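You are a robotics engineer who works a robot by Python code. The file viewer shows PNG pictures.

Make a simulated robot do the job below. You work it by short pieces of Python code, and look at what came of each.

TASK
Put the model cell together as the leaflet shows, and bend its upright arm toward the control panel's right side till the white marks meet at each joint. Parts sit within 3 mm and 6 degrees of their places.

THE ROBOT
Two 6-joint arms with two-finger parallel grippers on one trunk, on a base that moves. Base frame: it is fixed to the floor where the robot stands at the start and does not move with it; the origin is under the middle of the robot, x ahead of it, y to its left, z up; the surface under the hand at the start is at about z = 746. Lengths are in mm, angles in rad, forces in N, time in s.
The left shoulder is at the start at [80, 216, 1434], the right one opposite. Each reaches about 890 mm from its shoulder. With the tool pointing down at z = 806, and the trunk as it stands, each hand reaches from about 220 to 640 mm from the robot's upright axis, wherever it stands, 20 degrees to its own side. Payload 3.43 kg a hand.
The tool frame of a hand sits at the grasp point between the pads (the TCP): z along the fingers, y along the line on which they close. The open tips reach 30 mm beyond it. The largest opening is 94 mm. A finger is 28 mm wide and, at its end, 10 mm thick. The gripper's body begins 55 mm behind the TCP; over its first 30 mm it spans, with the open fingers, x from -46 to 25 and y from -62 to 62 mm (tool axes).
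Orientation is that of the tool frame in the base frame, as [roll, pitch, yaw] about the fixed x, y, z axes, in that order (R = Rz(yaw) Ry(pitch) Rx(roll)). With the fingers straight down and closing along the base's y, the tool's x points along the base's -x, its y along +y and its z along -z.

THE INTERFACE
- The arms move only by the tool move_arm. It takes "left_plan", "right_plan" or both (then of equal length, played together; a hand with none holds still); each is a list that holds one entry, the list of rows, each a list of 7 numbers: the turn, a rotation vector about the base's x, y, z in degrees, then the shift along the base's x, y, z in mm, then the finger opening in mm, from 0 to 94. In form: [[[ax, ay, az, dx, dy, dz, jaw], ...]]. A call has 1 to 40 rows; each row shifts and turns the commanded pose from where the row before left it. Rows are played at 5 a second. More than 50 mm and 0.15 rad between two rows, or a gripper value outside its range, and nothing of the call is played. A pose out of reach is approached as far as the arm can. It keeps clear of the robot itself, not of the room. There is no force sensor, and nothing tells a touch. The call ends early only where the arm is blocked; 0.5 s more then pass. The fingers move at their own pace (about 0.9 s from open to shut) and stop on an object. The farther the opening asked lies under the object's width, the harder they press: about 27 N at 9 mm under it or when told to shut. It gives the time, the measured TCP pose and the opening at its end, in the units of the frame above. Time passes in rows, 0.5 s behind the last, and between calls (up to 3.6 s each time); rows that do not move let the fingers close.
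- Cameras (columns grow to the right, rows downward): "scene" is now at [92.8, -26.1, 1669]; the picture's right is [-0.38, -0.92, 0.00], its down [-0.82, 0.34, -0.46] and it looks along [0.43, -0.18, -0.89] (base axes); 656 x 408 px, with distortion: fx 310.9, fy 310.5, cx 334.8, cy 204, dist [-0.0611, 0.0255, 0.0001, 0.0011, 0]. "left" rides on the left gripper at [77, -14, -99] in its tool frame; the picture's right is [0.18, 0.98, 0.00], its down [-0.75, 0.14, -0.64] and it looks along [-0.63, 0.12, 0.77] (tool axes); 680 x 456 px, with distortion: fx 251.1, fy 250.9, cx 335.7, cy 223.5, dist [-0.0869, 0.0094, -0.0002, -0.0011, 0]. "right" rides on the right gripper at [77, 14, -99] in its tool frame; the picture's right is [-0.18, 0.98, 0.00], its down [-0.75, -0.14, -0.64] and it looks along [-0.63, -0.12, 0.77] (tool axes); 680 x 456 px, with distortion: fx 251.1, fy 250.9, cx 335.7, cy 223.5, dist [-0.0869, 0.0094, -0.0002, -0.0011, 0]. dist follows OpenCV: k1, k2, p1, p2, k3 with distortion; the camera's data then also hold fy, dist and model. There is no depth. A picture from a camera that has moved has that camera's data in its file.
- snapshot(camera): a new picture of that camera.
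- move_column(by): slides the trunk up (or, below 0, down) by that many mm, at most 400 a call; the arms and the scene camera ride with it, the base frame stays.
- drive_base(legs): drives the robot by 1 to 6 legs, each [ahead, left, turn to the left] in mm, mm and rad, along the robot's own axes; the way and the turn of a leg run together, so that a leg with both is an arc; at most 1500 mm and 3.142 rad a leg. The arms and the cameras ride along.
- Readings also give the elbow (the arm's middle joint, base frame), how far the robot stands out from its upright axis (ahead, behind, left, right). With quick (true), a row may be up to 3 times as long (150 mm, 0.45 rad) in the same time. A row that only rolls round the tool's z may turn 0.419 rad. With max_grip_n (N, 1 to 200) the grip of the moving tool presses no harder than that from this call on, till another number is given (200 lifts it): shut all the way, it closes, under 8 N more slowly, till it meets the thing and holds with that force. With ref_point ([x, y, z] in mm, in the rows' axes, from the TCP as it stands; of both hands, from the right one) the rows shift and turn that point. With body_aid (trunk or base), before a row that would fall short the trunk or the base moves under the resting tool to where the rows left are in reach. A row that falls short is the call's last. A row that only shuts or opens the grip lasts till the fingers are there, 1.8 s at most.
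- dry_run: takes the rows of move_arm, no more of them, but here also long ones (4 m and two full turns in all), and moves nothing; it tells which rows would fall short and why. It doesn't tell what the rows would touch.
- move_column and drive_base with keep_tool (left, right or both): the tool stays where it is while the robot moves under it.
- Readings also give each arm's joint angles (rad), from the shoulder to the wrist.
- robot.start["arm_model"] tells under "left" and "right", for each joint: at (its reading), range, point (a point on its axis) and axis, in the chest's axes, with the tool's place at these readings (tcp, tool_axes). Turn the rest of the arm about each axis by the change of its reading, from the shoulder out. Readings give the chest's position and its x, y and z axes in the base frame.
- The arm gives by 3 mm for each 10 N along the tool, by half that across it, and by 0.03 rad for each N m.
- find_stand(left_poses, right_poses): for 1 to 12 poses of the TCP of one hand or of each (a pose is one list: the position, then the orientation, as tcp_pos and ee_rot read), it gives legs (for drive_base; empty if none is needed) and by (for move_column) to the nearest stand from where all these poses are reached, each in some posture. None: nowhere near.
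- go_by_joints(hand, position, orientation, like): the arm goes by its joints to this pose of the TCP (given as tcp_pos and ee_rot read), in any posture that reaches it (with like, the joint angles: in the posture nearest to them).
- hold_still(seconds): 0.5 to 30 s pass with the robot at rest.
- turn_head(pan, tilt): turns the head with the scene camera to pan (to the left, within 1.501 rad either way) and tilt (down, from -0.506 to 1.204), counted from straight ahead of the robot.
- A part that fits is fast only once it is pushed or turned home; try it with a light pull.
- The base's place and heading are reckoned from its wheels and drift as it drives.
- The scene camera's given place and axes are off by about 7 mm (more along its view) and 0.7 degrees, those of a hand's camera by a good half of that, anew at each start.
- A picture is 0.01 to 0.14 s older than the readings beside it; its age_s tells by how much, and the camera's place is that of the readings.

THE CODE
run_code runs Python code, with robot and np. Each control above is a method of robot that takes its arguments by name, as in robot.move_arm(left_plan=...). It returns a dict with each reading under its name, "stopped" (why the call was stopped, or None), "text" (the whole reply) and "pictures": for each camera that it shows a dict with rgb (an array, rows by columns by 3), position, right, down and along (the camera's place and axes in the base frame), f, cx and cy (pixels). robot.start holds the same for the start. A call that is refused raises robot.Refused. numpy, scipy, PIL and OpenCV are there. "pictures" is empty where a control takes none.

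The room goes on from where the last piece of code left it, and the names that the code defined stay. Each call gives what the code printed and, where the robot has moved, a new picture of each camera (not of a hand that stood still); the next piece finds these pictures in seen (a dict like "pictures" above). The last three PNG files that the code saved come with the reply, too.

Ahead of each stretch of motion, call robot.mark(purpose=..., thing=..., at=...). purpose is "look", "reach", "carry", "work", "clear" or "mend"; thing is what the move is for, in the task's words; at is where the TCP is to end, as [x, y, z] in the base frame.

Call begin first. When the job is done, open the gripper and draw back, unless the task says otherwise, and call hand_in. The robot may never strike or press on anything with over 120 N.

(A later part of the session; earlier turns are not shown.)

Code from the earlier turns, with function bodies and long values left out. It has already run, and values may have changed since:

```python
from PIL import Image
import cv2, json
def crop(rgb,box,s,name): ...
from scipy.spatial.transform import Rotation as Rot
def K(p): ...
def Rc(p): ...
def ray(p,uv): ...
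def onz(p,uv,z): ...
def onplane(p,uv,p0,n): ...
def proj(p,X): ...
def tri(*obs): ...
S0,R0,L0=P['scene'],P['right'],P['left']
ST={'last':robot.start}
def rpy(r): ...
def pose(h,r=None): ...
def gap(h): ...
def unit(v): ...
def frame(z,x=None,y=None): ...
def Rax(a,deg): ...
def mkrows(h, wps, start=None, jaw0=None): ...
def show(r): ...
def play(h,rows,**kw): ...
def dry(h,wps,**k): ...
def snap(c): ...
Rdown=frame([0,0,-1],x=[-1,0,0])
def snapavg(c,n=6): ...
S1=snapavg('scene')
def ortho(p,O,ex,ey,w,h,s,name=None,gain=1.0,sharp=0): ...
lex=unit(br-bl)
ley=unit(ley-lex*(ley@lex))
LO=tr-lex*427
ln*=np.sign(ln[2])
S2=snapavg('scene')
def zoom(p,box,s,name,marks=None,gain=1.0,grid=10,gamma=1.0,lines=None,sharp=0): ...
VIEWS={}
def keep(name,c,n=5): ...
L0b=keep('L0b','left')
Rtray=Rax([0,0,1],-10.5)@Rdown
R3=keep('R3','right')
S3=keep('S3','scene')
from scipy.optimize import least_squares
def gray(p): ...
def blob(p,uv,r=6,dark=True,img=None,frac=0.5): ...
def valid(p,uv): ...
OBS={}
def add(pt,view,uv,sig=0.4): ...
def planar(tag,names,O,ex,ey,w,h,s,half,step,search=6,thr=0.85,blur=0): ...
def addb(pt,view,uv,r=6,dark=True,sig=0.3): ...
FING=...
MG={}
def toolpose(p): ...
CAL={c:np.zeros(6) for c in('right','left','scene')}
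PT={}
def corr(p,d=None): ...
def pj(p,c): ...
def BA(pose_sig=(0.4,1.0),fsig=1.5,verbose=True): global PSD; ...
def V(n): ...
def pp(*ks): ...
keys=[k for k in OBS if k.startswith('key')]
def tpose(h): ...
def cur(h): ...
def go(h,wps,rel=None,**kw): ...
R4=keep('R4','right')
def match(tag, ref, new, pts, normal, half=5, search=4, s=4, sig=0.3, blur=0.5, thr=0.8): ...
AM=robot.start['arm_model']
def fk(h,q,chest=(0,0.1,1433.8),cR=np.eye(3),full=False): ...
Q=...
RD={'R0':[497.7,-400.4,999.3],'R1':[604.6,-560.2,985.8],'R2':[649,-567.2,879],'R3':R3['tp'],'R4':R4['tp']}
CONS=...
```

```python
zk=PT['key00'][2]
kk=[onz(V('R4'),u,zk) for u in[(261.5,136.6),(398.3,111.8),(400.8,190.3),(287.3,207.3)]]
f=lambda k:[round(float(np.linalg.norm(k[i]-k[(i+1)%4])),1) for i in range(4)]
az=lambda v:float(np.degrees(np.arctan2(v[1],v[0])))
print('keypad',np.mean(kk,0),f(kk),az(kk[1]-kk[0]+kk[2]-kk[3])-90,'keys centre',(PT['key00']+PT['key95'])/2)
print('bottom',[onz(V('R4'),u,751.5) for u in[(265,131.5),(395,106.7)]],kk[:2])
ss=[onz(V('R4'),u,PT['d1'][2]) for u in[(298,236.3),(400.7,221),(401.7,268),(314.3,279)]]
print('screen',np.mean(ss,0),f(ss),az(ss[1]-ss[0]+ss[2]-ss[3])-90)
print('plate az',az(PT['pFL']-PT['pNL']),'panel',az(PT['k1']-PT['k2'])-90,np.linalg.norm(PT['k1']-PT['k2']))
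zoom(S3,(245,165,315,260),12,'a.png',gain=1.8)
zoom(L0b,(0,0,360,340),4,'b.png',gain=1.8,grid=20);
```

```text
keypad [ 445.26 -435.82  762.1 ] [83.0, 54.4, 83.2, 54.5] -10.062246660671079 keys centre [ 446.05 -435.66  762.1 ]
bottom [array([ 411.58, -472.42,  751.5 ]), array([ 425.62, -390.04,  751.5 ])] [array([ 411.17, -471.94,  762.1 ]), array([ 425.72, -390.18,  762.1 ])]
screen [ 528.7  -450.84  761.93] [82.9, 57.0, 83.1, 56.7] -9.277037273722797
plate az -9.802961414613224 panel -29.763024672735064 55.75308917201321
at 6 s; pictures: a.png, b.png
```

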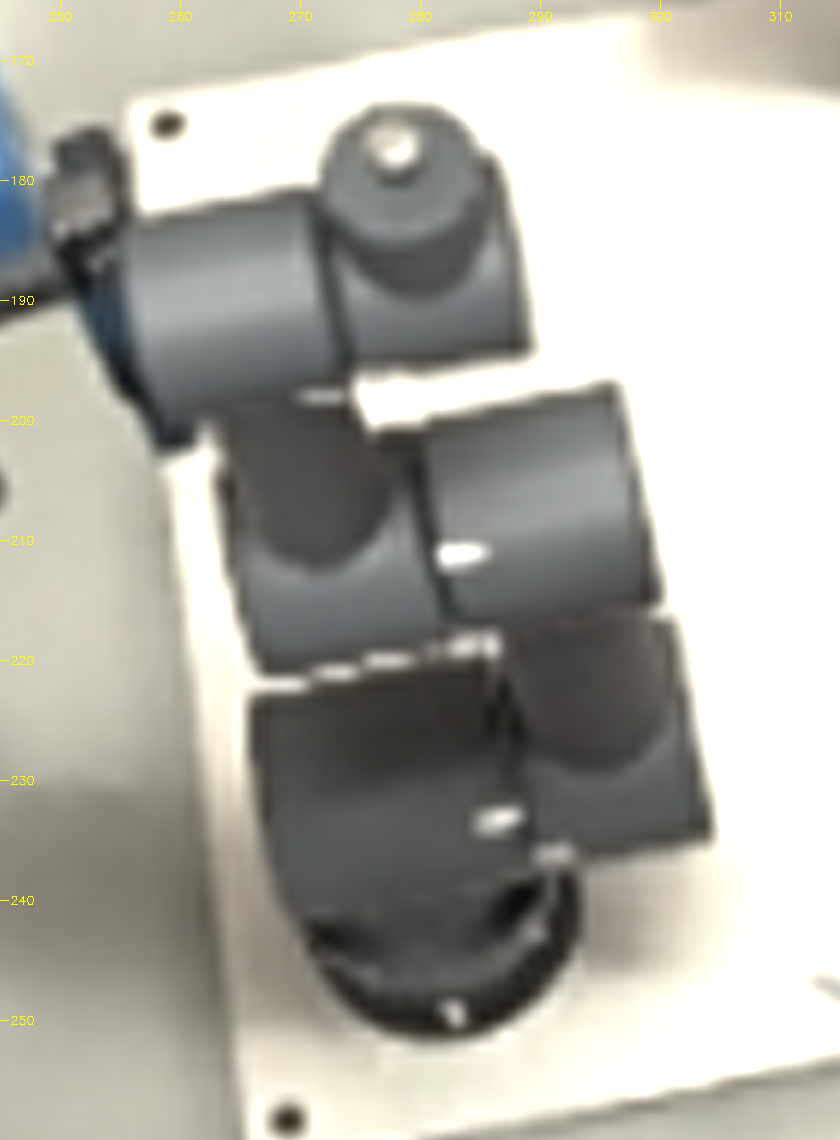

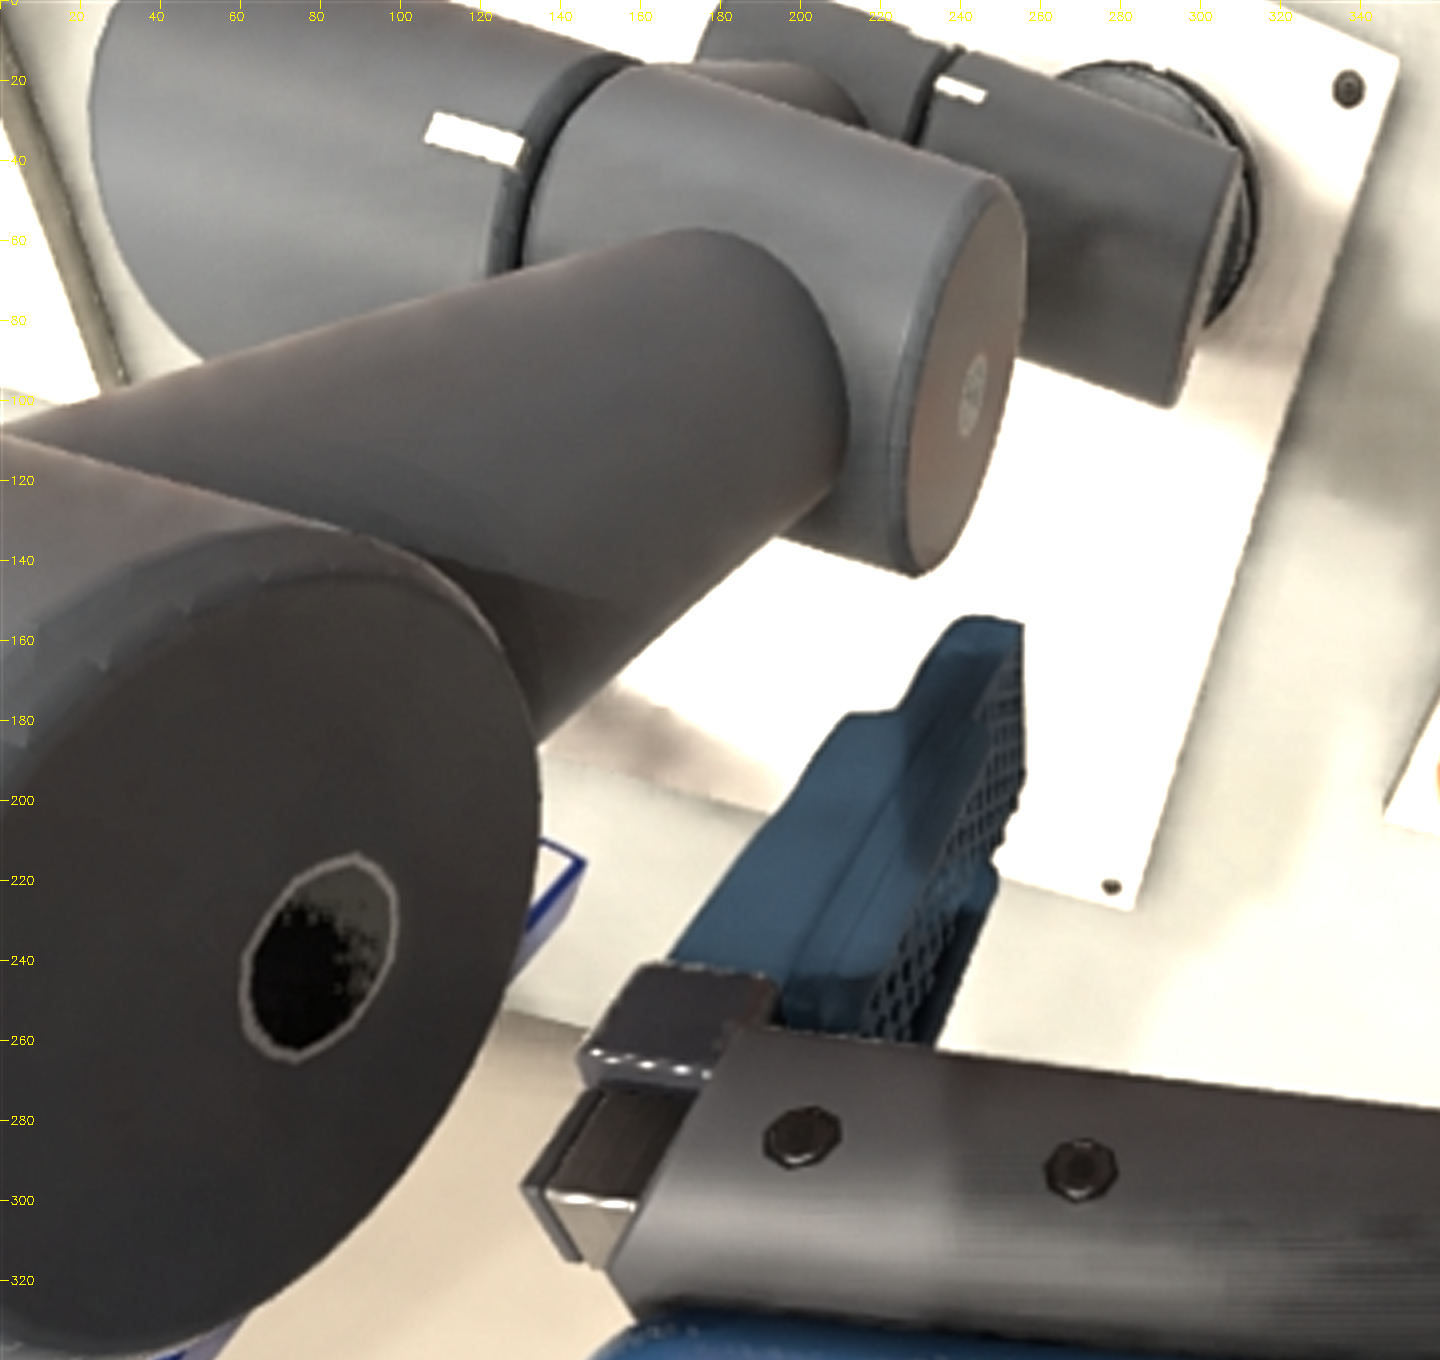

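```python
MP=dict(bx=478,by=0,psi=-9.8,z1=825,L1=140,L2=120,L3=40,t1=0,t2=0,t3=0,rB=36,zB=768,rS=30,rE=26,rW=22,rU=19,rF=16,rH=15,a1=30,a0=-33,b0=-80,c0=-70,c1=-23,d1=18,e1=14,e0=-22,f0=-56,tU=-55,tF=-4,tH=-38,rh=3.8)
def mframe(m):
    v=np.array([np.cos(np.radians(m['psi'])),np.sin(np.radians(m['psi'])),0]); l=np.array([-v[1],v[0],0]); Z=np.array([0,0,1.])
    d=lambda a:Z*np.cos(np.radians(a))+v*np.sin(np.radians(a))
    d1,d2,d3=d(m['t1']),d(m['t1']+m['t2']),d(m['t1']+m['t2']+m['t3'])
    S=np.array([m['bx'],m['by'],m['z1']]); E=S+d1*m['L1']; W=E+d2*m['L2']; F=W+d3*m['L3']+l*m['tH']
    return dict(v=v,l=l,S=S,E=E,W=W,F=F,d1=d1,d2=d2,d3=d3)
def mcyl(m):
    f=mframe(m); l=f['l'];S,E,W=f['S'],f['E'],f['W']; B=np.array([m['bx'],m['by'],0.])
    return dict(base=(B+[0,0,752],B+[0,0,m['zB']],m['rB']),sA=(S+l*m['a0'],S+l*m['a1'],m['rS']),sB=(S+l*m['b0'],S+l*m['a0'],m['rS']),
     up=(S+l*m['tU'],E+l*m['tU'],m['rU']),eA=(E+l*m['c0'],E+l*m['c1'],m['rE']),eB=(E+l*m['c1'],E+l*m['d1'],m['rE']),fo=(E+l*m['tF'],W+l*m['tF'],m['rF']),
     wA=(W+l*m['e0'],W+l*m['e1'],m['rW']),wB=(W+l*m['f0'],W+l*m['e0'],m['rW']),ha=(W+l*m['tH'],f['F'],m['rH']),wh=(W+l*(m['e1']-1),W+l*m['e1'],m['rh']),eh=(E+l*(m['d1']-1),E+l*m['d1'],0.01))
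def circ(c,a,r,n=120):
    a=unit(a); e1=unit(np.cross(a,[0.13,0.27,0.95] if abs(a[2])<.8 else [1,0,0])); e2=np.cross(a,e1); t=np.linspace(0,2*np.pi,n+1)[:,None]; return c+r*(e1*np.cos(t)+e2*np.sin(t))
def sil(p,A,B,r):
    a=unit(B-A); w=p['position']-A; w=w-a*(w@a); D=np.linalg.norm(w); e1=w/D; e2=np.cross(a,e1); c=min(r/D,1); s=np.sqrt(1-c*c); t=np.linspace(0,1,20)[:,None]
    return [A+(B-A)*t+r*(c*e1+sg*s*e2) for sg in(1,-1)]
def fproj(p,X):
    c=(np.asarray(X)-p['position'])@Rc(p); c[...,2]=np.maximum(c[...,2],np.hypot(c[...,0],c[...,1])/2.6+1e-6); return pj(p,c)
def pdist(P,u):
    a=P[:-1];b=P[1:];t=np.clip(((u-a)*(b-a)).sum(1)/(((b-a)**2).sum(1)+1e-12),0,1); return np.linalg.norm(a+(b-a)*t[:,None]-u,axis=1).min()
def curves(p,c,w):
    A,B,r=c
    if w=='s': return [fproj(p,x) for x in sil(p,A,B,r)]
    return [fproj(p,circ(A if w==0 else B,B-A,r))]
def mdraw(p,m,only=None):
    out=[]
    for k,c in mcyl(m).items():
        if only and k not in only: continue
        for w in(0,1,'s'): out+=curves(p,c,w)
    return out
ED={'L0b':[('wh',1,[(89,213.7),(99.3,230),(73,265.3),(60.3,244),(70,222),(92,252)]),('wA',1,[(135,200),(128,168),(128,240),(110,278),(85,309),(60,329),(30,339)]),('wA','s',[(2,107.5),(40,119),(80,130.5)]),
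 ('fo','s',[(20,102),(100,75.5),(160,59),(140,182),(170,155),(200,128)]),('eh',1,[(243,99)]),('eB',1,[(256.5,65),(253,100),(243,128)]),('eB','s',[(180,23),(240,40.5),(200,136),(222,143)]),
 ('eA',0,[(22.3,30),(26,5),(28,62),(40,81)]),('eA',1,[(127,50),(140,25)]),('sA',1,[(310,40),(295,100)]),('sA','s',[(250,14),(300,33),(260,91),(288,101)]),('sA',0,[(229,30),(235,16)]),('sB',0,[(177,4),(174,14)]),('base',1,[(280,15.5),(300,22),(313,45),(308,72)]),('up','s',[(175,15.5),(190,15.3)])],
 'S3':[('wA','s',[(258,182.7),(270,180.7)]),('wA',1,[(255.8,190)]),('wA',0,[(271.6,186),(273,193)]),('wB',0,[(288,186),(289.3,193)]),('wB','s',[(276,196.3),(288,194.5)]),('ha',1,[(278.3,173.4),(271.7,180),(285,179),(278.8,185.3)]),
 ('eA',0,[(297.3,200),(299.5,212)]),('eA','s',[(283,199.3),(295,197),(284,217.7),(299,215.3)]),('eA',1,[(280.3,203),(281.6,214)]),('eB',1,[(263,205),(265.7,218)]),('eB','s',[(268,221.4),(280,219.3)]),
 ('sA',1,[(265.7,224),(268,236)]),('sA',0,[(287,224),(288.6,232)]),('sB',0,[(301.8,219),(304,233)]),('sB','s',[(294,236.7),(303,235.2)]),('base',0,[(281.5,251.8),(293.5,240),(271,244.5)]),('up','s',[(287.5,221),(300.3,219)]),('fo','s',[(264,203),(277.3,203)])]}
def mfit(m,ED,free,prior={}):
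    vs={v:V(v) for v in ED}
    def res(x):
        mm=dict(m);mm.update(zip(free,x)); C=mcyl(mm); out=[]
        for v in ED:
            for k,w,us in ED[v]:
                cv=curves(vs[v],C[k],w); D=np.linalg.norm((C[k][0]+C[k][1])/2-vs[v]['position']); sg=np.hypot(.4,0.5*vs[v]['f']/D)
                out+=[min(pdist(P,np.array(u)) for P in cv)/sg for u in us]
        out+=[(mm[k]-m[k])/prior.get(k,15) for k in free]; return np.array(out)
    s=least_squares(res,[m[k] for k in free],loss='soft_l1',max_nfev=100); mm=dict(m);mm.update(zip(free,map(float,s.x))); print('rms',np.sqrt(np.mean(s.fun**2)),{k:round(mm[k],1) for k in free}); return mm
print('marks',tri((V('S3'),(283.5,211)),(V('L0b'),(118.5,35))),tri((V('S3'),(286.5,233.2)),(V('L0b'),(240,22.3))))
M0=mfit(MP,ED,[k for k in MP if k not in('t3',)],dict(t1=3,t2=3,psi=3))
M0=mfit(M0,ED,[k for k in MP if k not in('t3',)],dict(t1=3,t2=3,psi=3))
zoom(S3,(245,165,315,260),12,'a.png',gain=1.8,lines=mdraw(V('S3'),M0))
zoom(L0b,(0,0,360,340),3,'b.png',gain=1.8,grid=20,lines=mdraw(V('L0b'),M0));
```

```text
marks (array([465.46, -39.01, 981.46]), array([0.44, 0.44])) (array([460.73, -26.92, 855.56]), array([0.13, 0.13]))
code18:17: RuntimeWarning: invalid value encountered in sqrt
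  a=unit(B-A); w=p['position']-A; w=w-a*(w@a); D=np.linalg.norm(w); e1=w/D; e2=np.cross(a,e1); c=min(r/D,1); s=np.sqrt(1-c*c); t=np.linspace(0,1,20)[:,None]
rms 1.794033465013441 {'bx': 486.7, 'by': -6.7, 'psi': -9.9, 'z1': 836.8, 'L1': 125.3, 'L2': 104.9, 'L3': 31.3, 't1': 0.6, 't2': 0.0, 'rB': 35.6, 'zB': 758.2, 'rS': 28.9, 'rE': 24.9, 'rW': 20.1, 'rU': 17.6, 'rF': 15.3, 'rH': 15.1, 'a1': 31.2, 'a0': -30.3, 'b0': -73.5, 'c0': -74.1, 'c1': -30.7, 'd1': 20.5, 'e1': 10.3, 'e0': -22.7, 'f0': -60.1, 'tU': -52.7, 'tF': -8.6, 'tH': -43.9, 'rh': 5.1}
rms 1.7829716003934175 {'bx': 486.7, 'by': -6.7, 'psi': -9.9, 'z1': 837.0, 'L1': 125.1, 'L2': 104.9, 'L3': 31.2, 't1': 0.7, 't2': 0.0, 'rB': 35.6, 'zB': 756.5, 'rS': 28.8, 'rE': 24.9, 'rW': 20.1, 'rU': 17.6, 'rF': 15.3, 'rH': 15.1, 'a1': 31.2, 'a0': -30.2, 'b0': -73.4, 'c0': -74.1, 'c1': -30.7, 'd1': 20.6, 'e1': 10.3, 'e0': -22.7, 'f0': -60.1, 'tU': -52.7, 'tF': -8.6, 'tH': -43.9, 'rh': 5.1}
at 6 s; pictures: a.png, b.png
```

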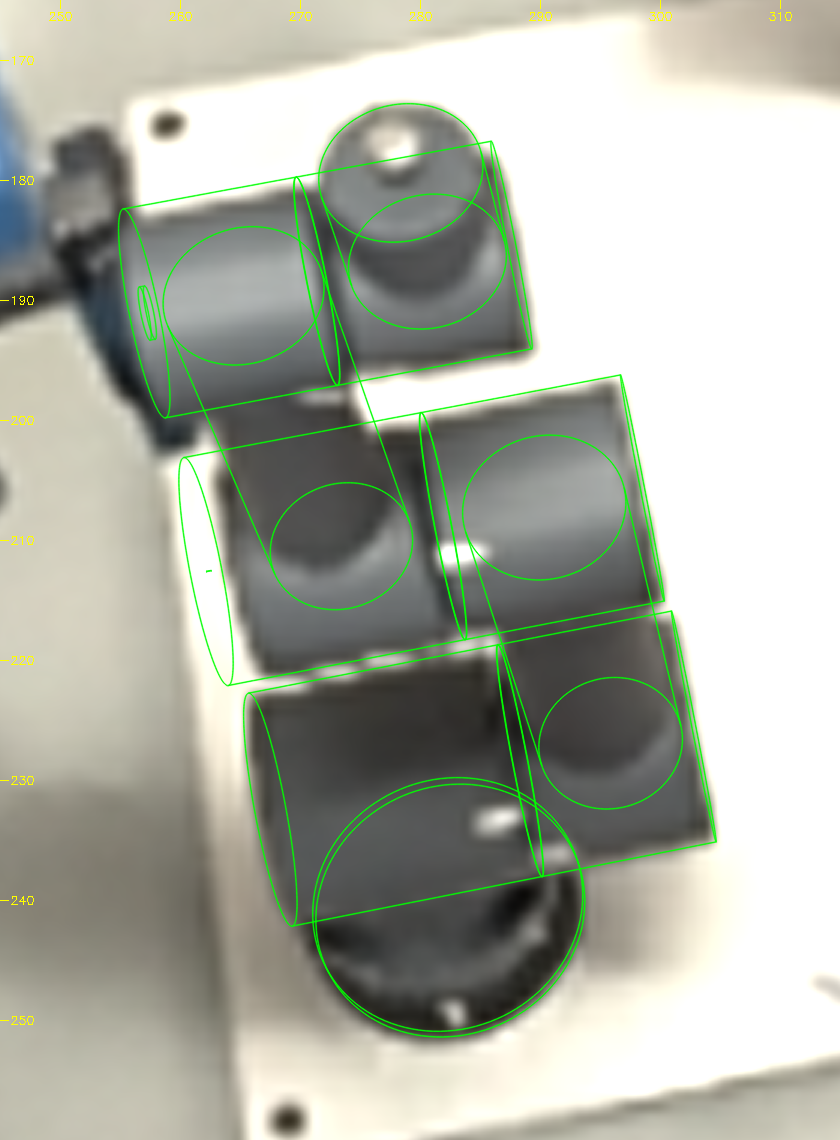

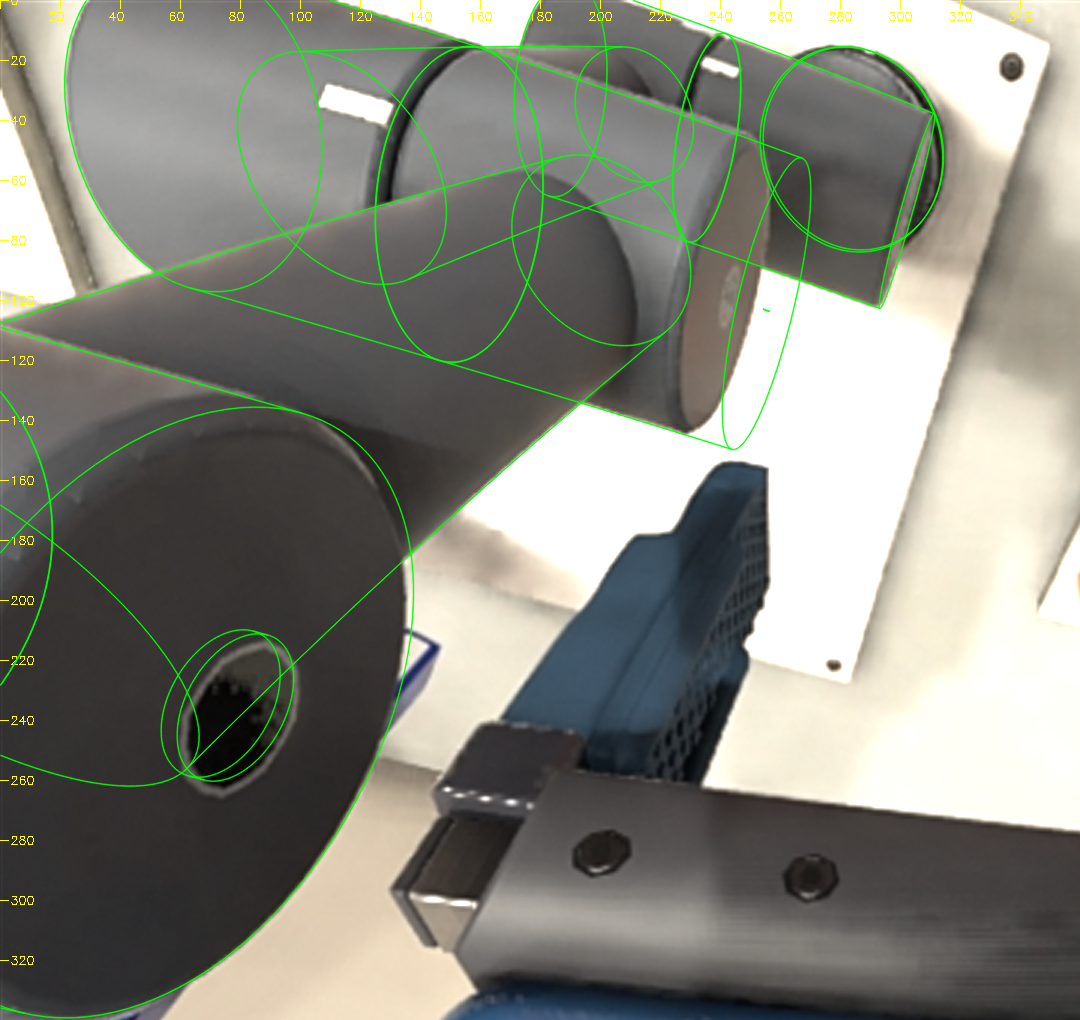

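```python
M0['d1']=12.5; M0['zB']=768
M0=mfit(M0,ED,[k for k in MP if k not in('t3',)],dict(t1=1,t2=1,psi=1))
def boxl(p,R,lo,hi):
    c=np.array([[x,y,z] for x in(lo[0],hi[0]) for y in(lo[1],hi[1]) for z in(lo[2],hi[2])],float)@R.T+p
    return [np.array([c[a],c[b]]) for a,b in[(0,1),(2,3),(4,5),(6,7),(0,2),(1,3),(4,6),(5,7),(0,4),(1,5),(2,6),(3,7)]]
def handl(v,h,q):
    p,R,J=fk(h,q,full=True); L=boxl(p,R,(-46,-62,-85),(25,62,-55))+boxl(p,R,(62,-1 if h=='right' else -29,-114),(92,29 if h=='right' else 1,-84))
    L+=[circ(p+R[:,2]*z,R[:,2],40) for z in(-135,)]+[circ(J[5],v['position']-J[5],45)]+[np.array([p,J[5],J[4],J[3]])]
    return [fproj(v,x) for x in L]
a=zoom(S1,(405,85,505,165),8,None,gain=1.4,lines=handl(V('S1'),'right',Q['R1']))
b=zoom(S1,(405,85,505,165),8,None,gain=1.4); Image.fromarray(np.hstack([a,b])).save('a.png')
a=zoom(S3,(175,120,275,220),8,None,gain=1.4,lines=handl(V('S3'),'left',AM['left']['at']))
b=zoom(S3,(175,120,275,220),8,None,gain=1.4); Image.fromarray(np.hstack([a,b])).save('b.png')
a=zoom(S2,(395,95,495,175),8,None,gain=1.4,lines=handl(V('S2'),'right',Q['R2']))
b=zoom(S2,(395,95,495,175),8,None,gain=1.4); Image.fromarray(np.hstack([a,b])).save('c.png')
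```

```text
rms 0.8118423558266067 {'bx': 486.7, 'by': -6.6, 'psi': -9.9, 'z1': 837.0, 'L1': 125.1, 'L2': 104.8, 'L3': 31.2, 't1': 0.7, 't2': 0.0, 'rB': 35.6, 'zB': 758.5, 'rS': 28.8, 'rE': 24.9, 'rW': 20.1, 'rU': 17.6, 'rF': 15.3, 'rH': 15.1, 'a1': 31.1, 'a0': -30.3, 'b0': -73.4, 'c0': -74.2, 'c1': -30.8, 'd1': 13.0, 'e1': 10.2, 'e0': -22.8, 'f0': -60.2, 'tU': -52.8, 'tF': -8.7, 'tH': -44.0, 'rh': 5.1}
at 6 s; pictures: a.png, b.png, c.png
```

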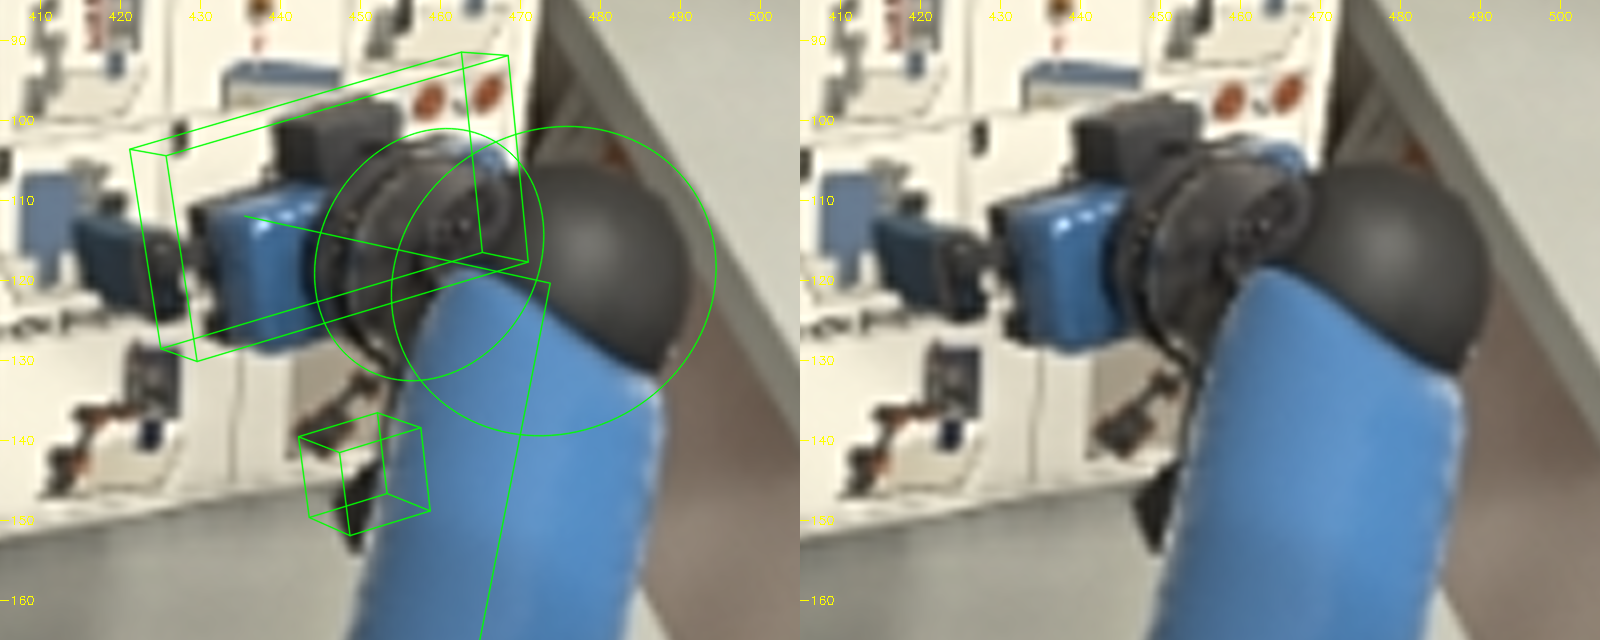

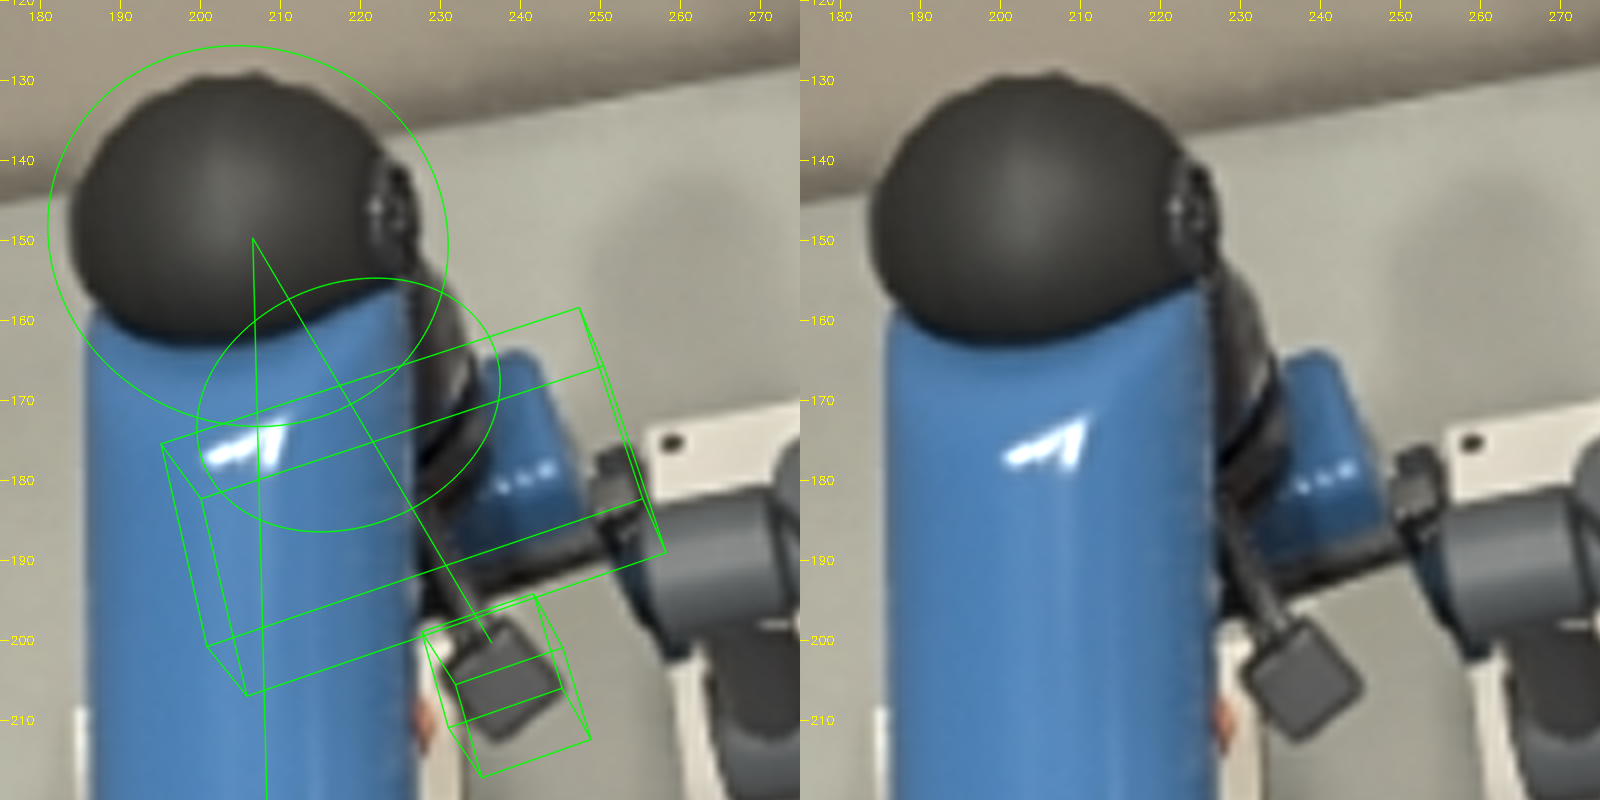

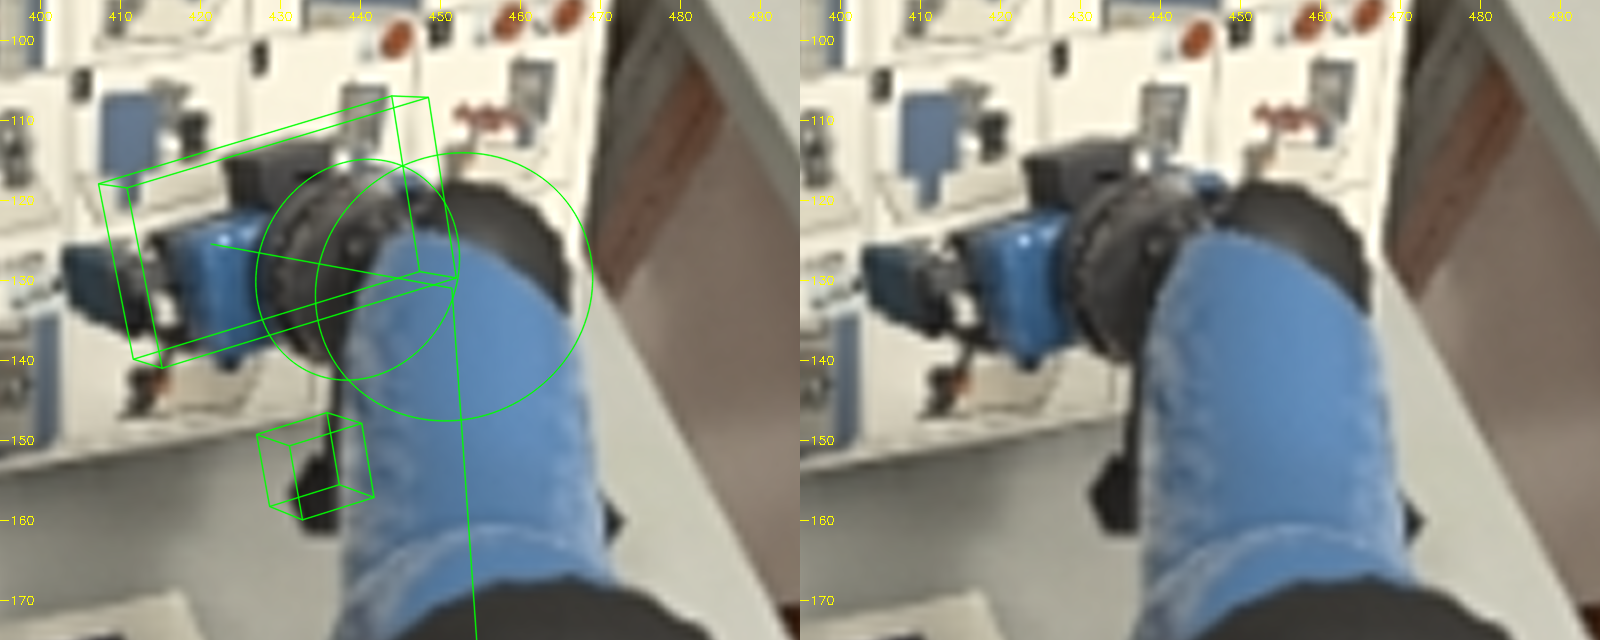

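```python
Z=np.array([0,0,1.])
def hv(a): return np.array([np.cos(np.radians(a)),np.sin(np.radians(a)),0])
PAZ=-29.8; PN=hv(PAZ); PL=hv(PAZ+90); PV=hv(-9.8); PLL=hv(80.2)
KC=(PT['k1']+PT['k2'])/2
ZT=752.
def sd_cyl(X,A,B,r):
    a=B-A;L=np.linalg.norm(a);a=a/L; t=(X-A)@a; rad=np.linalg.norm(X-A-t[:,None]*a,axis=1); d=np.stack([rad-r,np.abs(t-L/2)-L/2],1)
    return np.minimum(d.max(1),0)+np.linalg.norm(np.maximum(d,0),axis=1)
def sd_box(X,O,A,lo,hi):
    c=(X-O)@np.array(A).T; lo=np.array(lo,float);hi=np.array(hi,float); d=np.abs(c-(lo+hi)/2)-(hi-lo)/2
    return np.minimum(d.max(1),0)+np.linalg.norm(np.maximum(d,0),axis=1)
for nm,u in dict(tl=(301,114.5),tr=(358,120.5),bl=(306.5,158.3),br=(354,163),s1=OBS['s1']['S3'][0],s2=OBS['s2']['S3'][0]).items():
    X=onplane(V('S3'),u,KC,PN); print(nm,((X-KC)@PL).round(1),X[2].round(1))
print('h1',(PT['h1']-KC)@PL,(PT['h1']-KC)@PN,'peg',(PT['peg']-KC)@PL,(PT['peg']-KC)@PN)
MM=dict(M0); EXTRA={}
def env():
    E={k:(lambda X,c=c:sd_cyl(X,*c)) for k,c in mcyl(MM).items() if k not in('wh','eh')}
    E['turret']=lambda X:sd_cyl(X,np.array([MM['bx'],MM['by'],752]),np.array([MM['bx'],MM['by'],837]),33)
    E['panel']=lambda X:sd_box(X,KC*[1,1,0],[PN,PL,Z],(0,-56,846),(30,100,1047))
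    E['post']=lambda X:sd_box(X,KC*[1,1,0],[PN,PL,Z],(2,-5,752),(28,48,846))
    E['table']=lambda X:np.where((X[:,0]+0.173*X[:,1])>270,X[:,2]-ZT,1e3)
    E['leaflet']=lambda X:sd_box(X,LO,[lex,ley,ln],(0,0,-5),(430,302,2))
    E['wall']=lambda X:930-(X@PV)
    E.update(EXTRA); return E
def gridpts(lo,hi,st=7):
    ax=[np.linspace(a,b,max(2,int(np.ceil((b-a)/st))+1)) for a,b in zip(lo,hi)]; G=np.stack(np.meshgrid(*ax,indexing='ij'),-1).reshape(-1,3)
    return G[((G==np.array(lo))|(G==np.array(hi))).any(1)]
def handpts(h,jaw):
    g=jaw/2; P={}
    f=np.vstack([gridpts((-14,g,12),(14,g+10,30),4),gridpts((-15,g,-45),(15,g+17,12))]); P['finger']=(np.vstack([f,f*[1,-1,1]]),0)
    c=gridpts((-15,g-5,-60),(15,g+16,-43)); P['body']=(np.vstack([c,c*[1,-1,1],gridpts((-25,-52,-118),(25,52,-55),10),gridpts((-46,-22,-105),(-25,22,-55),10)]),0)
    s=1 if h=='right' else -1
    P['cam']=(np.array([[84,15*s,-108.],[60,12*s,-120],[45,8*s,-127]]),np.array([20,10,10.]))
    P['wrist']=(np.array([[0,0,z] for z in(-135,-150,-170,-190,-205.)]),41); return P
def ik(h,p,R,q0,chest):
    q=np.array(q0,float); I=[0,1,3,4,5,6]; am=AM[h]; ax0=[np.array(a,float) for a in am['axis']]
    for it in range(40):
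        pp_,RR=fk(h,q,chest); e=np.r_[p-pp_,200*Rot.from_matrix(R@RR.T).as_rotvec()]
        if np.linalg.norm(e)<.05: break
        J=np.zeros((6,6))
        for j,i in enumerate(I):
            d=q.copy();d[i]+=1e-4; p2,R2=fk(h,d,chest); J[:,j]=np.r_[p2-pp_,200*Rot.from_matrix(R2@RR.T).as_rotvec()]/1e-4
        dq=np.linalg.solve(J.T@J+4*np.eye(6),J.T@e); q[I]+=dq/max(1,np.abs(dq).max()/.3)
    return q,np.linalg.norm(e)
def clear(h,p,R,jaw,q=None,chest=None,held=None,skip=()):
    P={k:(X@R.T+p,r) for k,(X,r) in handpts(h,jaw).items()}
    if held is not None: P['held']=(held@R.T+p,0)
    if q is not None:
        J=fk(h,q,chest,full=True)[2]; t=np.linspace(0,1,12)[:,None]; P['fore']=(J[5]+(J[4]-J[5])*t,41); P['elbow']=(np.vstack([J[4]+(J[3]-J[4])*t[::3],J[3]+(J[2]-J[3])*t]),65)
    out={}
    for e,fn in env().items():
        for k,(X,r) in P.items():
            if (k,e) in skip: continue
            out[(k,e)]=float((fn(X)-r).min())
    return out
def check(h,wps,start=None,q0=None,held=None,skip=(),chest=None,jaw0=None,thr=25):
    p,R=start or CMD[h]; rows=mkrows(h,wps,start=(p,R),jaw0=jaw0); q=np.array(q0 if q0 is not None else ST['last'][h+'_joint angles']); chest=np.array(ST['last']['chest position']) if chest is None else chest
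    rg=np.array(AM[h]['range']); worst={}; mx=0; lim=1e9; qs=[]
    for i,r in enumerate(rows):
        for k in range(2):
            p=p+np.array(r[3:6])/2; R=Rot.from_rotvec(np.radians(r[:3])/2).as_matrix()@R; qn,e=ik(h,p,R,q,chest)
            if i or k: mx=max(mx,np.abs(qn-q).max()*2)
            q=qn
            if e>1: print('ik fail row',i,round(e,1))
            m=np.delete(np.minimum(q-rg[:,0],rg[:,1]-q),2); lim=min(lim,m.min())
            for kk_,d in clear(h,p,R,r[6],q,chest,held,skip).items():
                if d<worst.get(kk_,(1e9,))[0]: worst[kk_]=(round(d,1),i)
        qs.append(q)
    print(len(rows),'rows; max dq/row %.2f; limit margin %.2f; q end'%(mx,lim),q,'\n  near:',sorted([(v,k) for k,v in worst.items() if v[0]<thr])[:9]); return q
CMD={'right':(np.array([446.6,-435.9,817.8]),Rax([1,0,1],.3)@Rtray),'left':(np.array([527.8,61.4,1000.4]),Rdown.copy())}
Rpan=frame(PN,x=-Z)
kg=np.array([445.3,-435.8,784.]); Rk=Rax(Z,-10.06)@Rdown
heldk=gridpts((-27,-41,22),(27,41,42))
seat=KC-PN*32
q=check('right',[(kg+[0,0,40],Rk,83),(seat-PN*95-PL*55,Rpan,83),(seat-PN*20,Rpan,83),(seat,Rpan,83)],start=(kg,Rk),held=heldk,jaw0=83)
```

```text
tl 99.0 1046.6
tr -56.2 1045.1
bl 100.3 844.9
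br -56.0 847.4
s1 20.0 995.6
s2 -20.1 995.2
h1 73.12376464239719 0.052105425181827855 peg 73.4034372831927 16.51242651492694
17 rows; max dq/row 0.44; limit margin 0.50; q end [-0.21  0.14  0.    1.02 -1.99 -0.82  2.15] 
  near: [((-10.0, 16), ('held', 'panel')), ((2.0, 16), ('finger', 'panel')), ((10.0, 0), ('held', 'table')), ((22.0, 0), ('finger', 'table'))]
at 6 s; pictures: none, as the robot has not moved
```

```python
def meas(h):
    # fused tool pose: camera data, joint readings and TCP reading
    p,R=tpose(h); r=ST['last']; pf,Rf=fk(h,r[h+'_joint angles'],np.array(r['chest position']),Rot.from_matrix(np.array(r['chest axes']).T).as_matrix()); pr,Rr=pose(h)
    MEAS[h]=dict(cam=p,fk=pf,rd=pr); return .5*p+.25*pf+.25*pr,Rot.from_matrix([R,R,Rf]).mean().as_matrix()
MEAS={}
def rv(R): return np.degrees(Rot.from_matrix(R).as_rotvec())
def go(h,wps,adapt=0.0,**kw):
    rows=mkrows(h,wps,start=CMD[h]); r=play(h,rows,**kw); p,R=CMD[h]
    for x in rows: p=p+np.array(x[3:6]); R=Rot.from_rotvec(np.radians(x[:3])).as_matrix()@R
    pm,Rm=meas(h); CMD[h]=(p,R)
    print(h,'at',pm,'err',pm-p,'rot err',rv(Rm@R.T),'gap',gap(h),'q',r[h+'_joint angles'],'t',r['time_s'],'chest z',r['chest position'][2])
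    if r['stopped']: CMD[h]=(pm,Rm); print(r['text'])
    elif adapt: CMD[h]=(p+(pm-p)*adapt,Rot.from_rotvec(np.radians(rv(Rm@R.T))*adapt).as_matrix()@R)
    return r
robot.mark(purpose='reach',thing='keypad',at=kg.tolist())
r=go('right',[(kg+[0,0,.5],Rk,94,18)])
R5=keep('R5','right')
zoom(R5,(200,100,500,300),5,'a.png',gain=1.8,marks=proj(corr(R5),[PT[k] for k in keys]));
```

```text
right at [ 445.49 -435.77  784.2 ] err [ 0.19  0.03 -0.3 ] rot err [-0.02  0.33  0.05] gap 94.3 q [0.541, 0.248, 0.0, 1.112, -0.003, -1.365, -0.363] t 6.9 chest z 1433.8
at 7 s; pictures: scene, right, a.png
```

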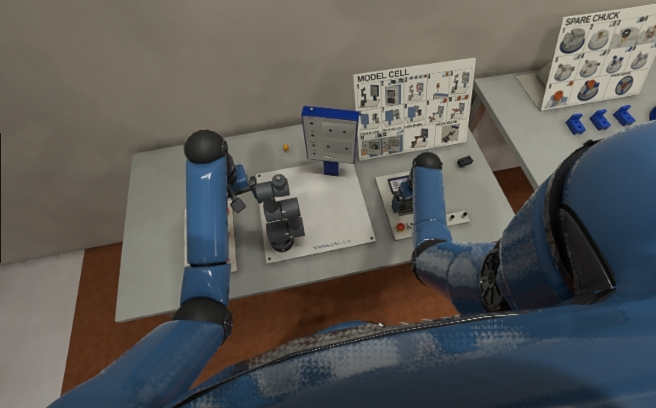

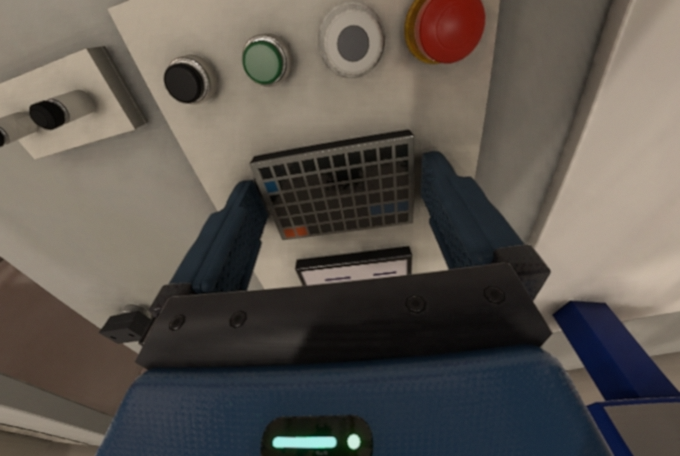

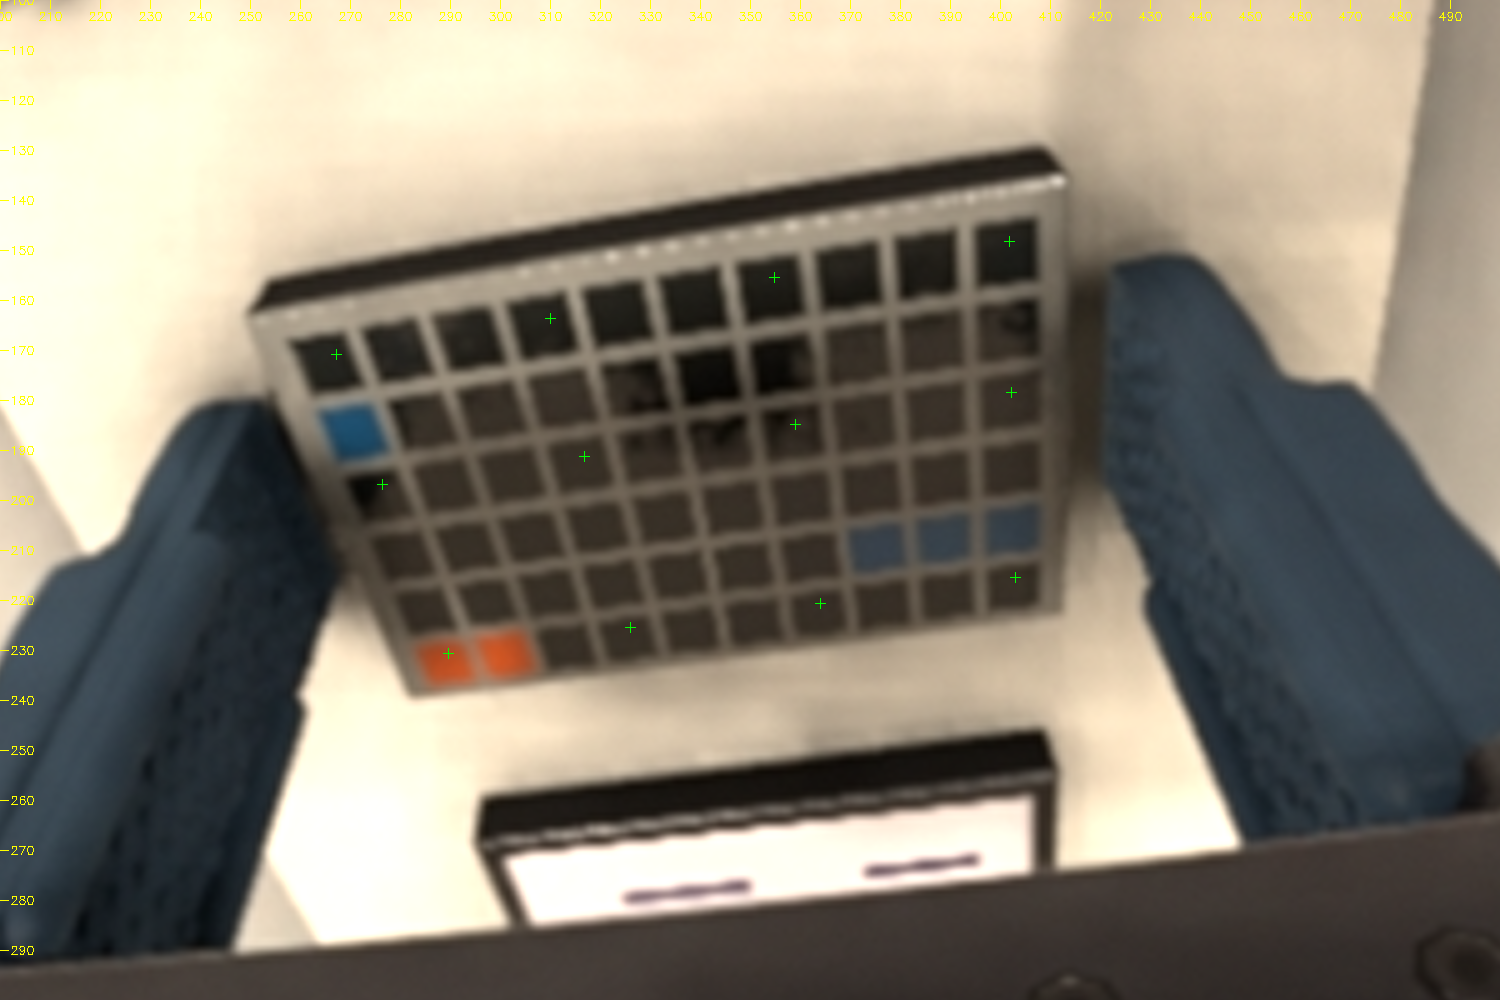

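```python
match('', 'R4','R5',keys,[0,0,1],half=6,search=3,thr=.6)
add('white','R5',blob(R5,(353,43.5),24),.4)
add('cNL','R5',(87.5,48.5),.6);add('cFL','R5',(134.5,130),.6);add('tNR','R5',(108.5,9),.6)
a=zoom(R5,(0,0,250,170),5,'a.png',gain=1.3)
zoom(R5,(300,0,510,100),6,'b.png',gain=1.3)
BA(pose_sig=(.6,1.2),fsig=3,verbose=True)
pp('key00','key95','d1','tFL','cNL','cNLb','white')
def camtool(h):
    M,t=MG[h]; d=CAL[h]; return M@Rot.from_rotvec(d[3:]/1000).as_matrix(),t+M@d[:3]
def toolcam(p):
    # the picture as a camera in the tool frame
    M,t=camtool(p['cam']); q=dict(p); q['position']=t; q['right'],q['down'],q['along']=M.T; return q
def vpose(n):
    v=V(n); M,t=camtool(v['cam']); R=Rc(v)@M.T; return v['position']-R@t,R
print(vpose('R5')[0],MEAS['right'])
p5,Rr5=vpose('R5'); zk=PT['key00'][2]
kk=[onz(V('R5'),u,zk) for u in[(249.5,163),(413.3,136),(412.3,222.5),(282,240)]]; print(f(kk),[(x-p5)@Rr5 for x in kk],(np.mean(kk,0)-p5)@Rr5)
for u,c in(((253.5,156.3),kk[0]),((409,128.8),kk[1])):
    X=onplane(V('R5'),u,c,hv(-10.06)); print('bottom',X)
for X,u in FING['right']: print('finger corner at z=30:',onz(toolcam(R5),u,30))
```

```text
right [ -2.67  -1.05   2.69   0.05   0.38 -11.23] sd [0.86 0.77 0.86 2.29 1.84 1.72]
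left [ 0.49  0.01 -1.98  0.05 -3.01  3.69] sd [2.17 2.2  2.01 4.74 4.69 4.75]
scene [  0.72 -10.04  -2.88  -0.25  -4.35  -6.44] sd [3.82 3.38 2.96 3.38 3.55 2.36]
L0b 2 med 0.07 eps [ 0.02  0.   -0.08  0.   -0.12  0.15] bad []
R0 55 med 0.11 eps [-0.05  0.05  0.29 -0.16  0.89 -0.2 ] bad []
R1 101 med 0.03 eps [ 0.16 -0.21 -0.55  0.6  -0.27  0.17] bad []
R2 87 med 0.03 eps [-0.22  0.25  0.26 -0.17  0.32 -0.37] bad [('lf106_394', np.float64(10.6))]
R3 33 med 0.11 eps [ 0.02 -0.17 -0.4  -0.35 -0.17 -0.25] bad []
R4 28 med 0.10 eps [-0.22  0.87  0.11 -0.53 -0.53 -0.3 ] bad []
R5 16 med 0.12 eps [ 0.33 -0.63  0.26  0.52 -0.17  0.54] bad []
S2 6 med 0.29 eps [ 0.02  0.02 -0.01 -0.15  0.07 -0.  ] bad []
S3 46 med 0.07 eps [-0.01 -0.1  -0.01  0.15 -0.11 -0.06] bad []
fing right [ 1.2  -1.23  2.06 -0.15 -2.62 -1.11 -2.14 -0.23]
key00 [ 419.02 -466.52  763.17] sd [0.97 0.98 1.31]
key95 [ 472.85 -404.74  763.17] sd [1.08 0.9  1.31]
d1 [ 514.42 -461.33  762.93] sd [1.15 0.96 1.32]
tFL [ 591.79 -380.41  752.29] sd [1.62 1.02 1.66]
cNL [ 334.76 -518.5   752.56] sd [0.97 1.17 1.48]
cNLb [ 334.74 -518.52  740.28] sd [0.97 1.17 1.61]
white [ 379.6  -406.13  769.02] sd [0.95 0.91 3.1 ]
[ 445.   -435.76  784.09] {'cam': array([ 445.24, -436.17,  784.74]), 'fk': array([ 445.09, -435.63,  784.02]), 'rd': array([ 446.4, -435.1,  783.3])}
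[82.6, 54.2, 82.7, 55.0] [array([ 27.21, -41.29,  21.14]), array([27.  , 41.3 , 21.04]), array([-27.22,  41.26,  20.72]), array([-27.8 , -41.46,  20.81])] [-0.2  -0.05 20.92]
bottom [ 410.91 -471.82  755.06]
bottom [ 425.47 -390.2   753.07]
finger corner at z=30: [ 13.36 -48.    30.  ]
finger corner at z=30: [-13.88 -48.37  30.  ]
finger corner at z=30: [13.13 48.43 30.  ]
finger corner at z=30: [-14.38  48.3   30.  ]
at 7 s; pictures: a.png, b.png
```

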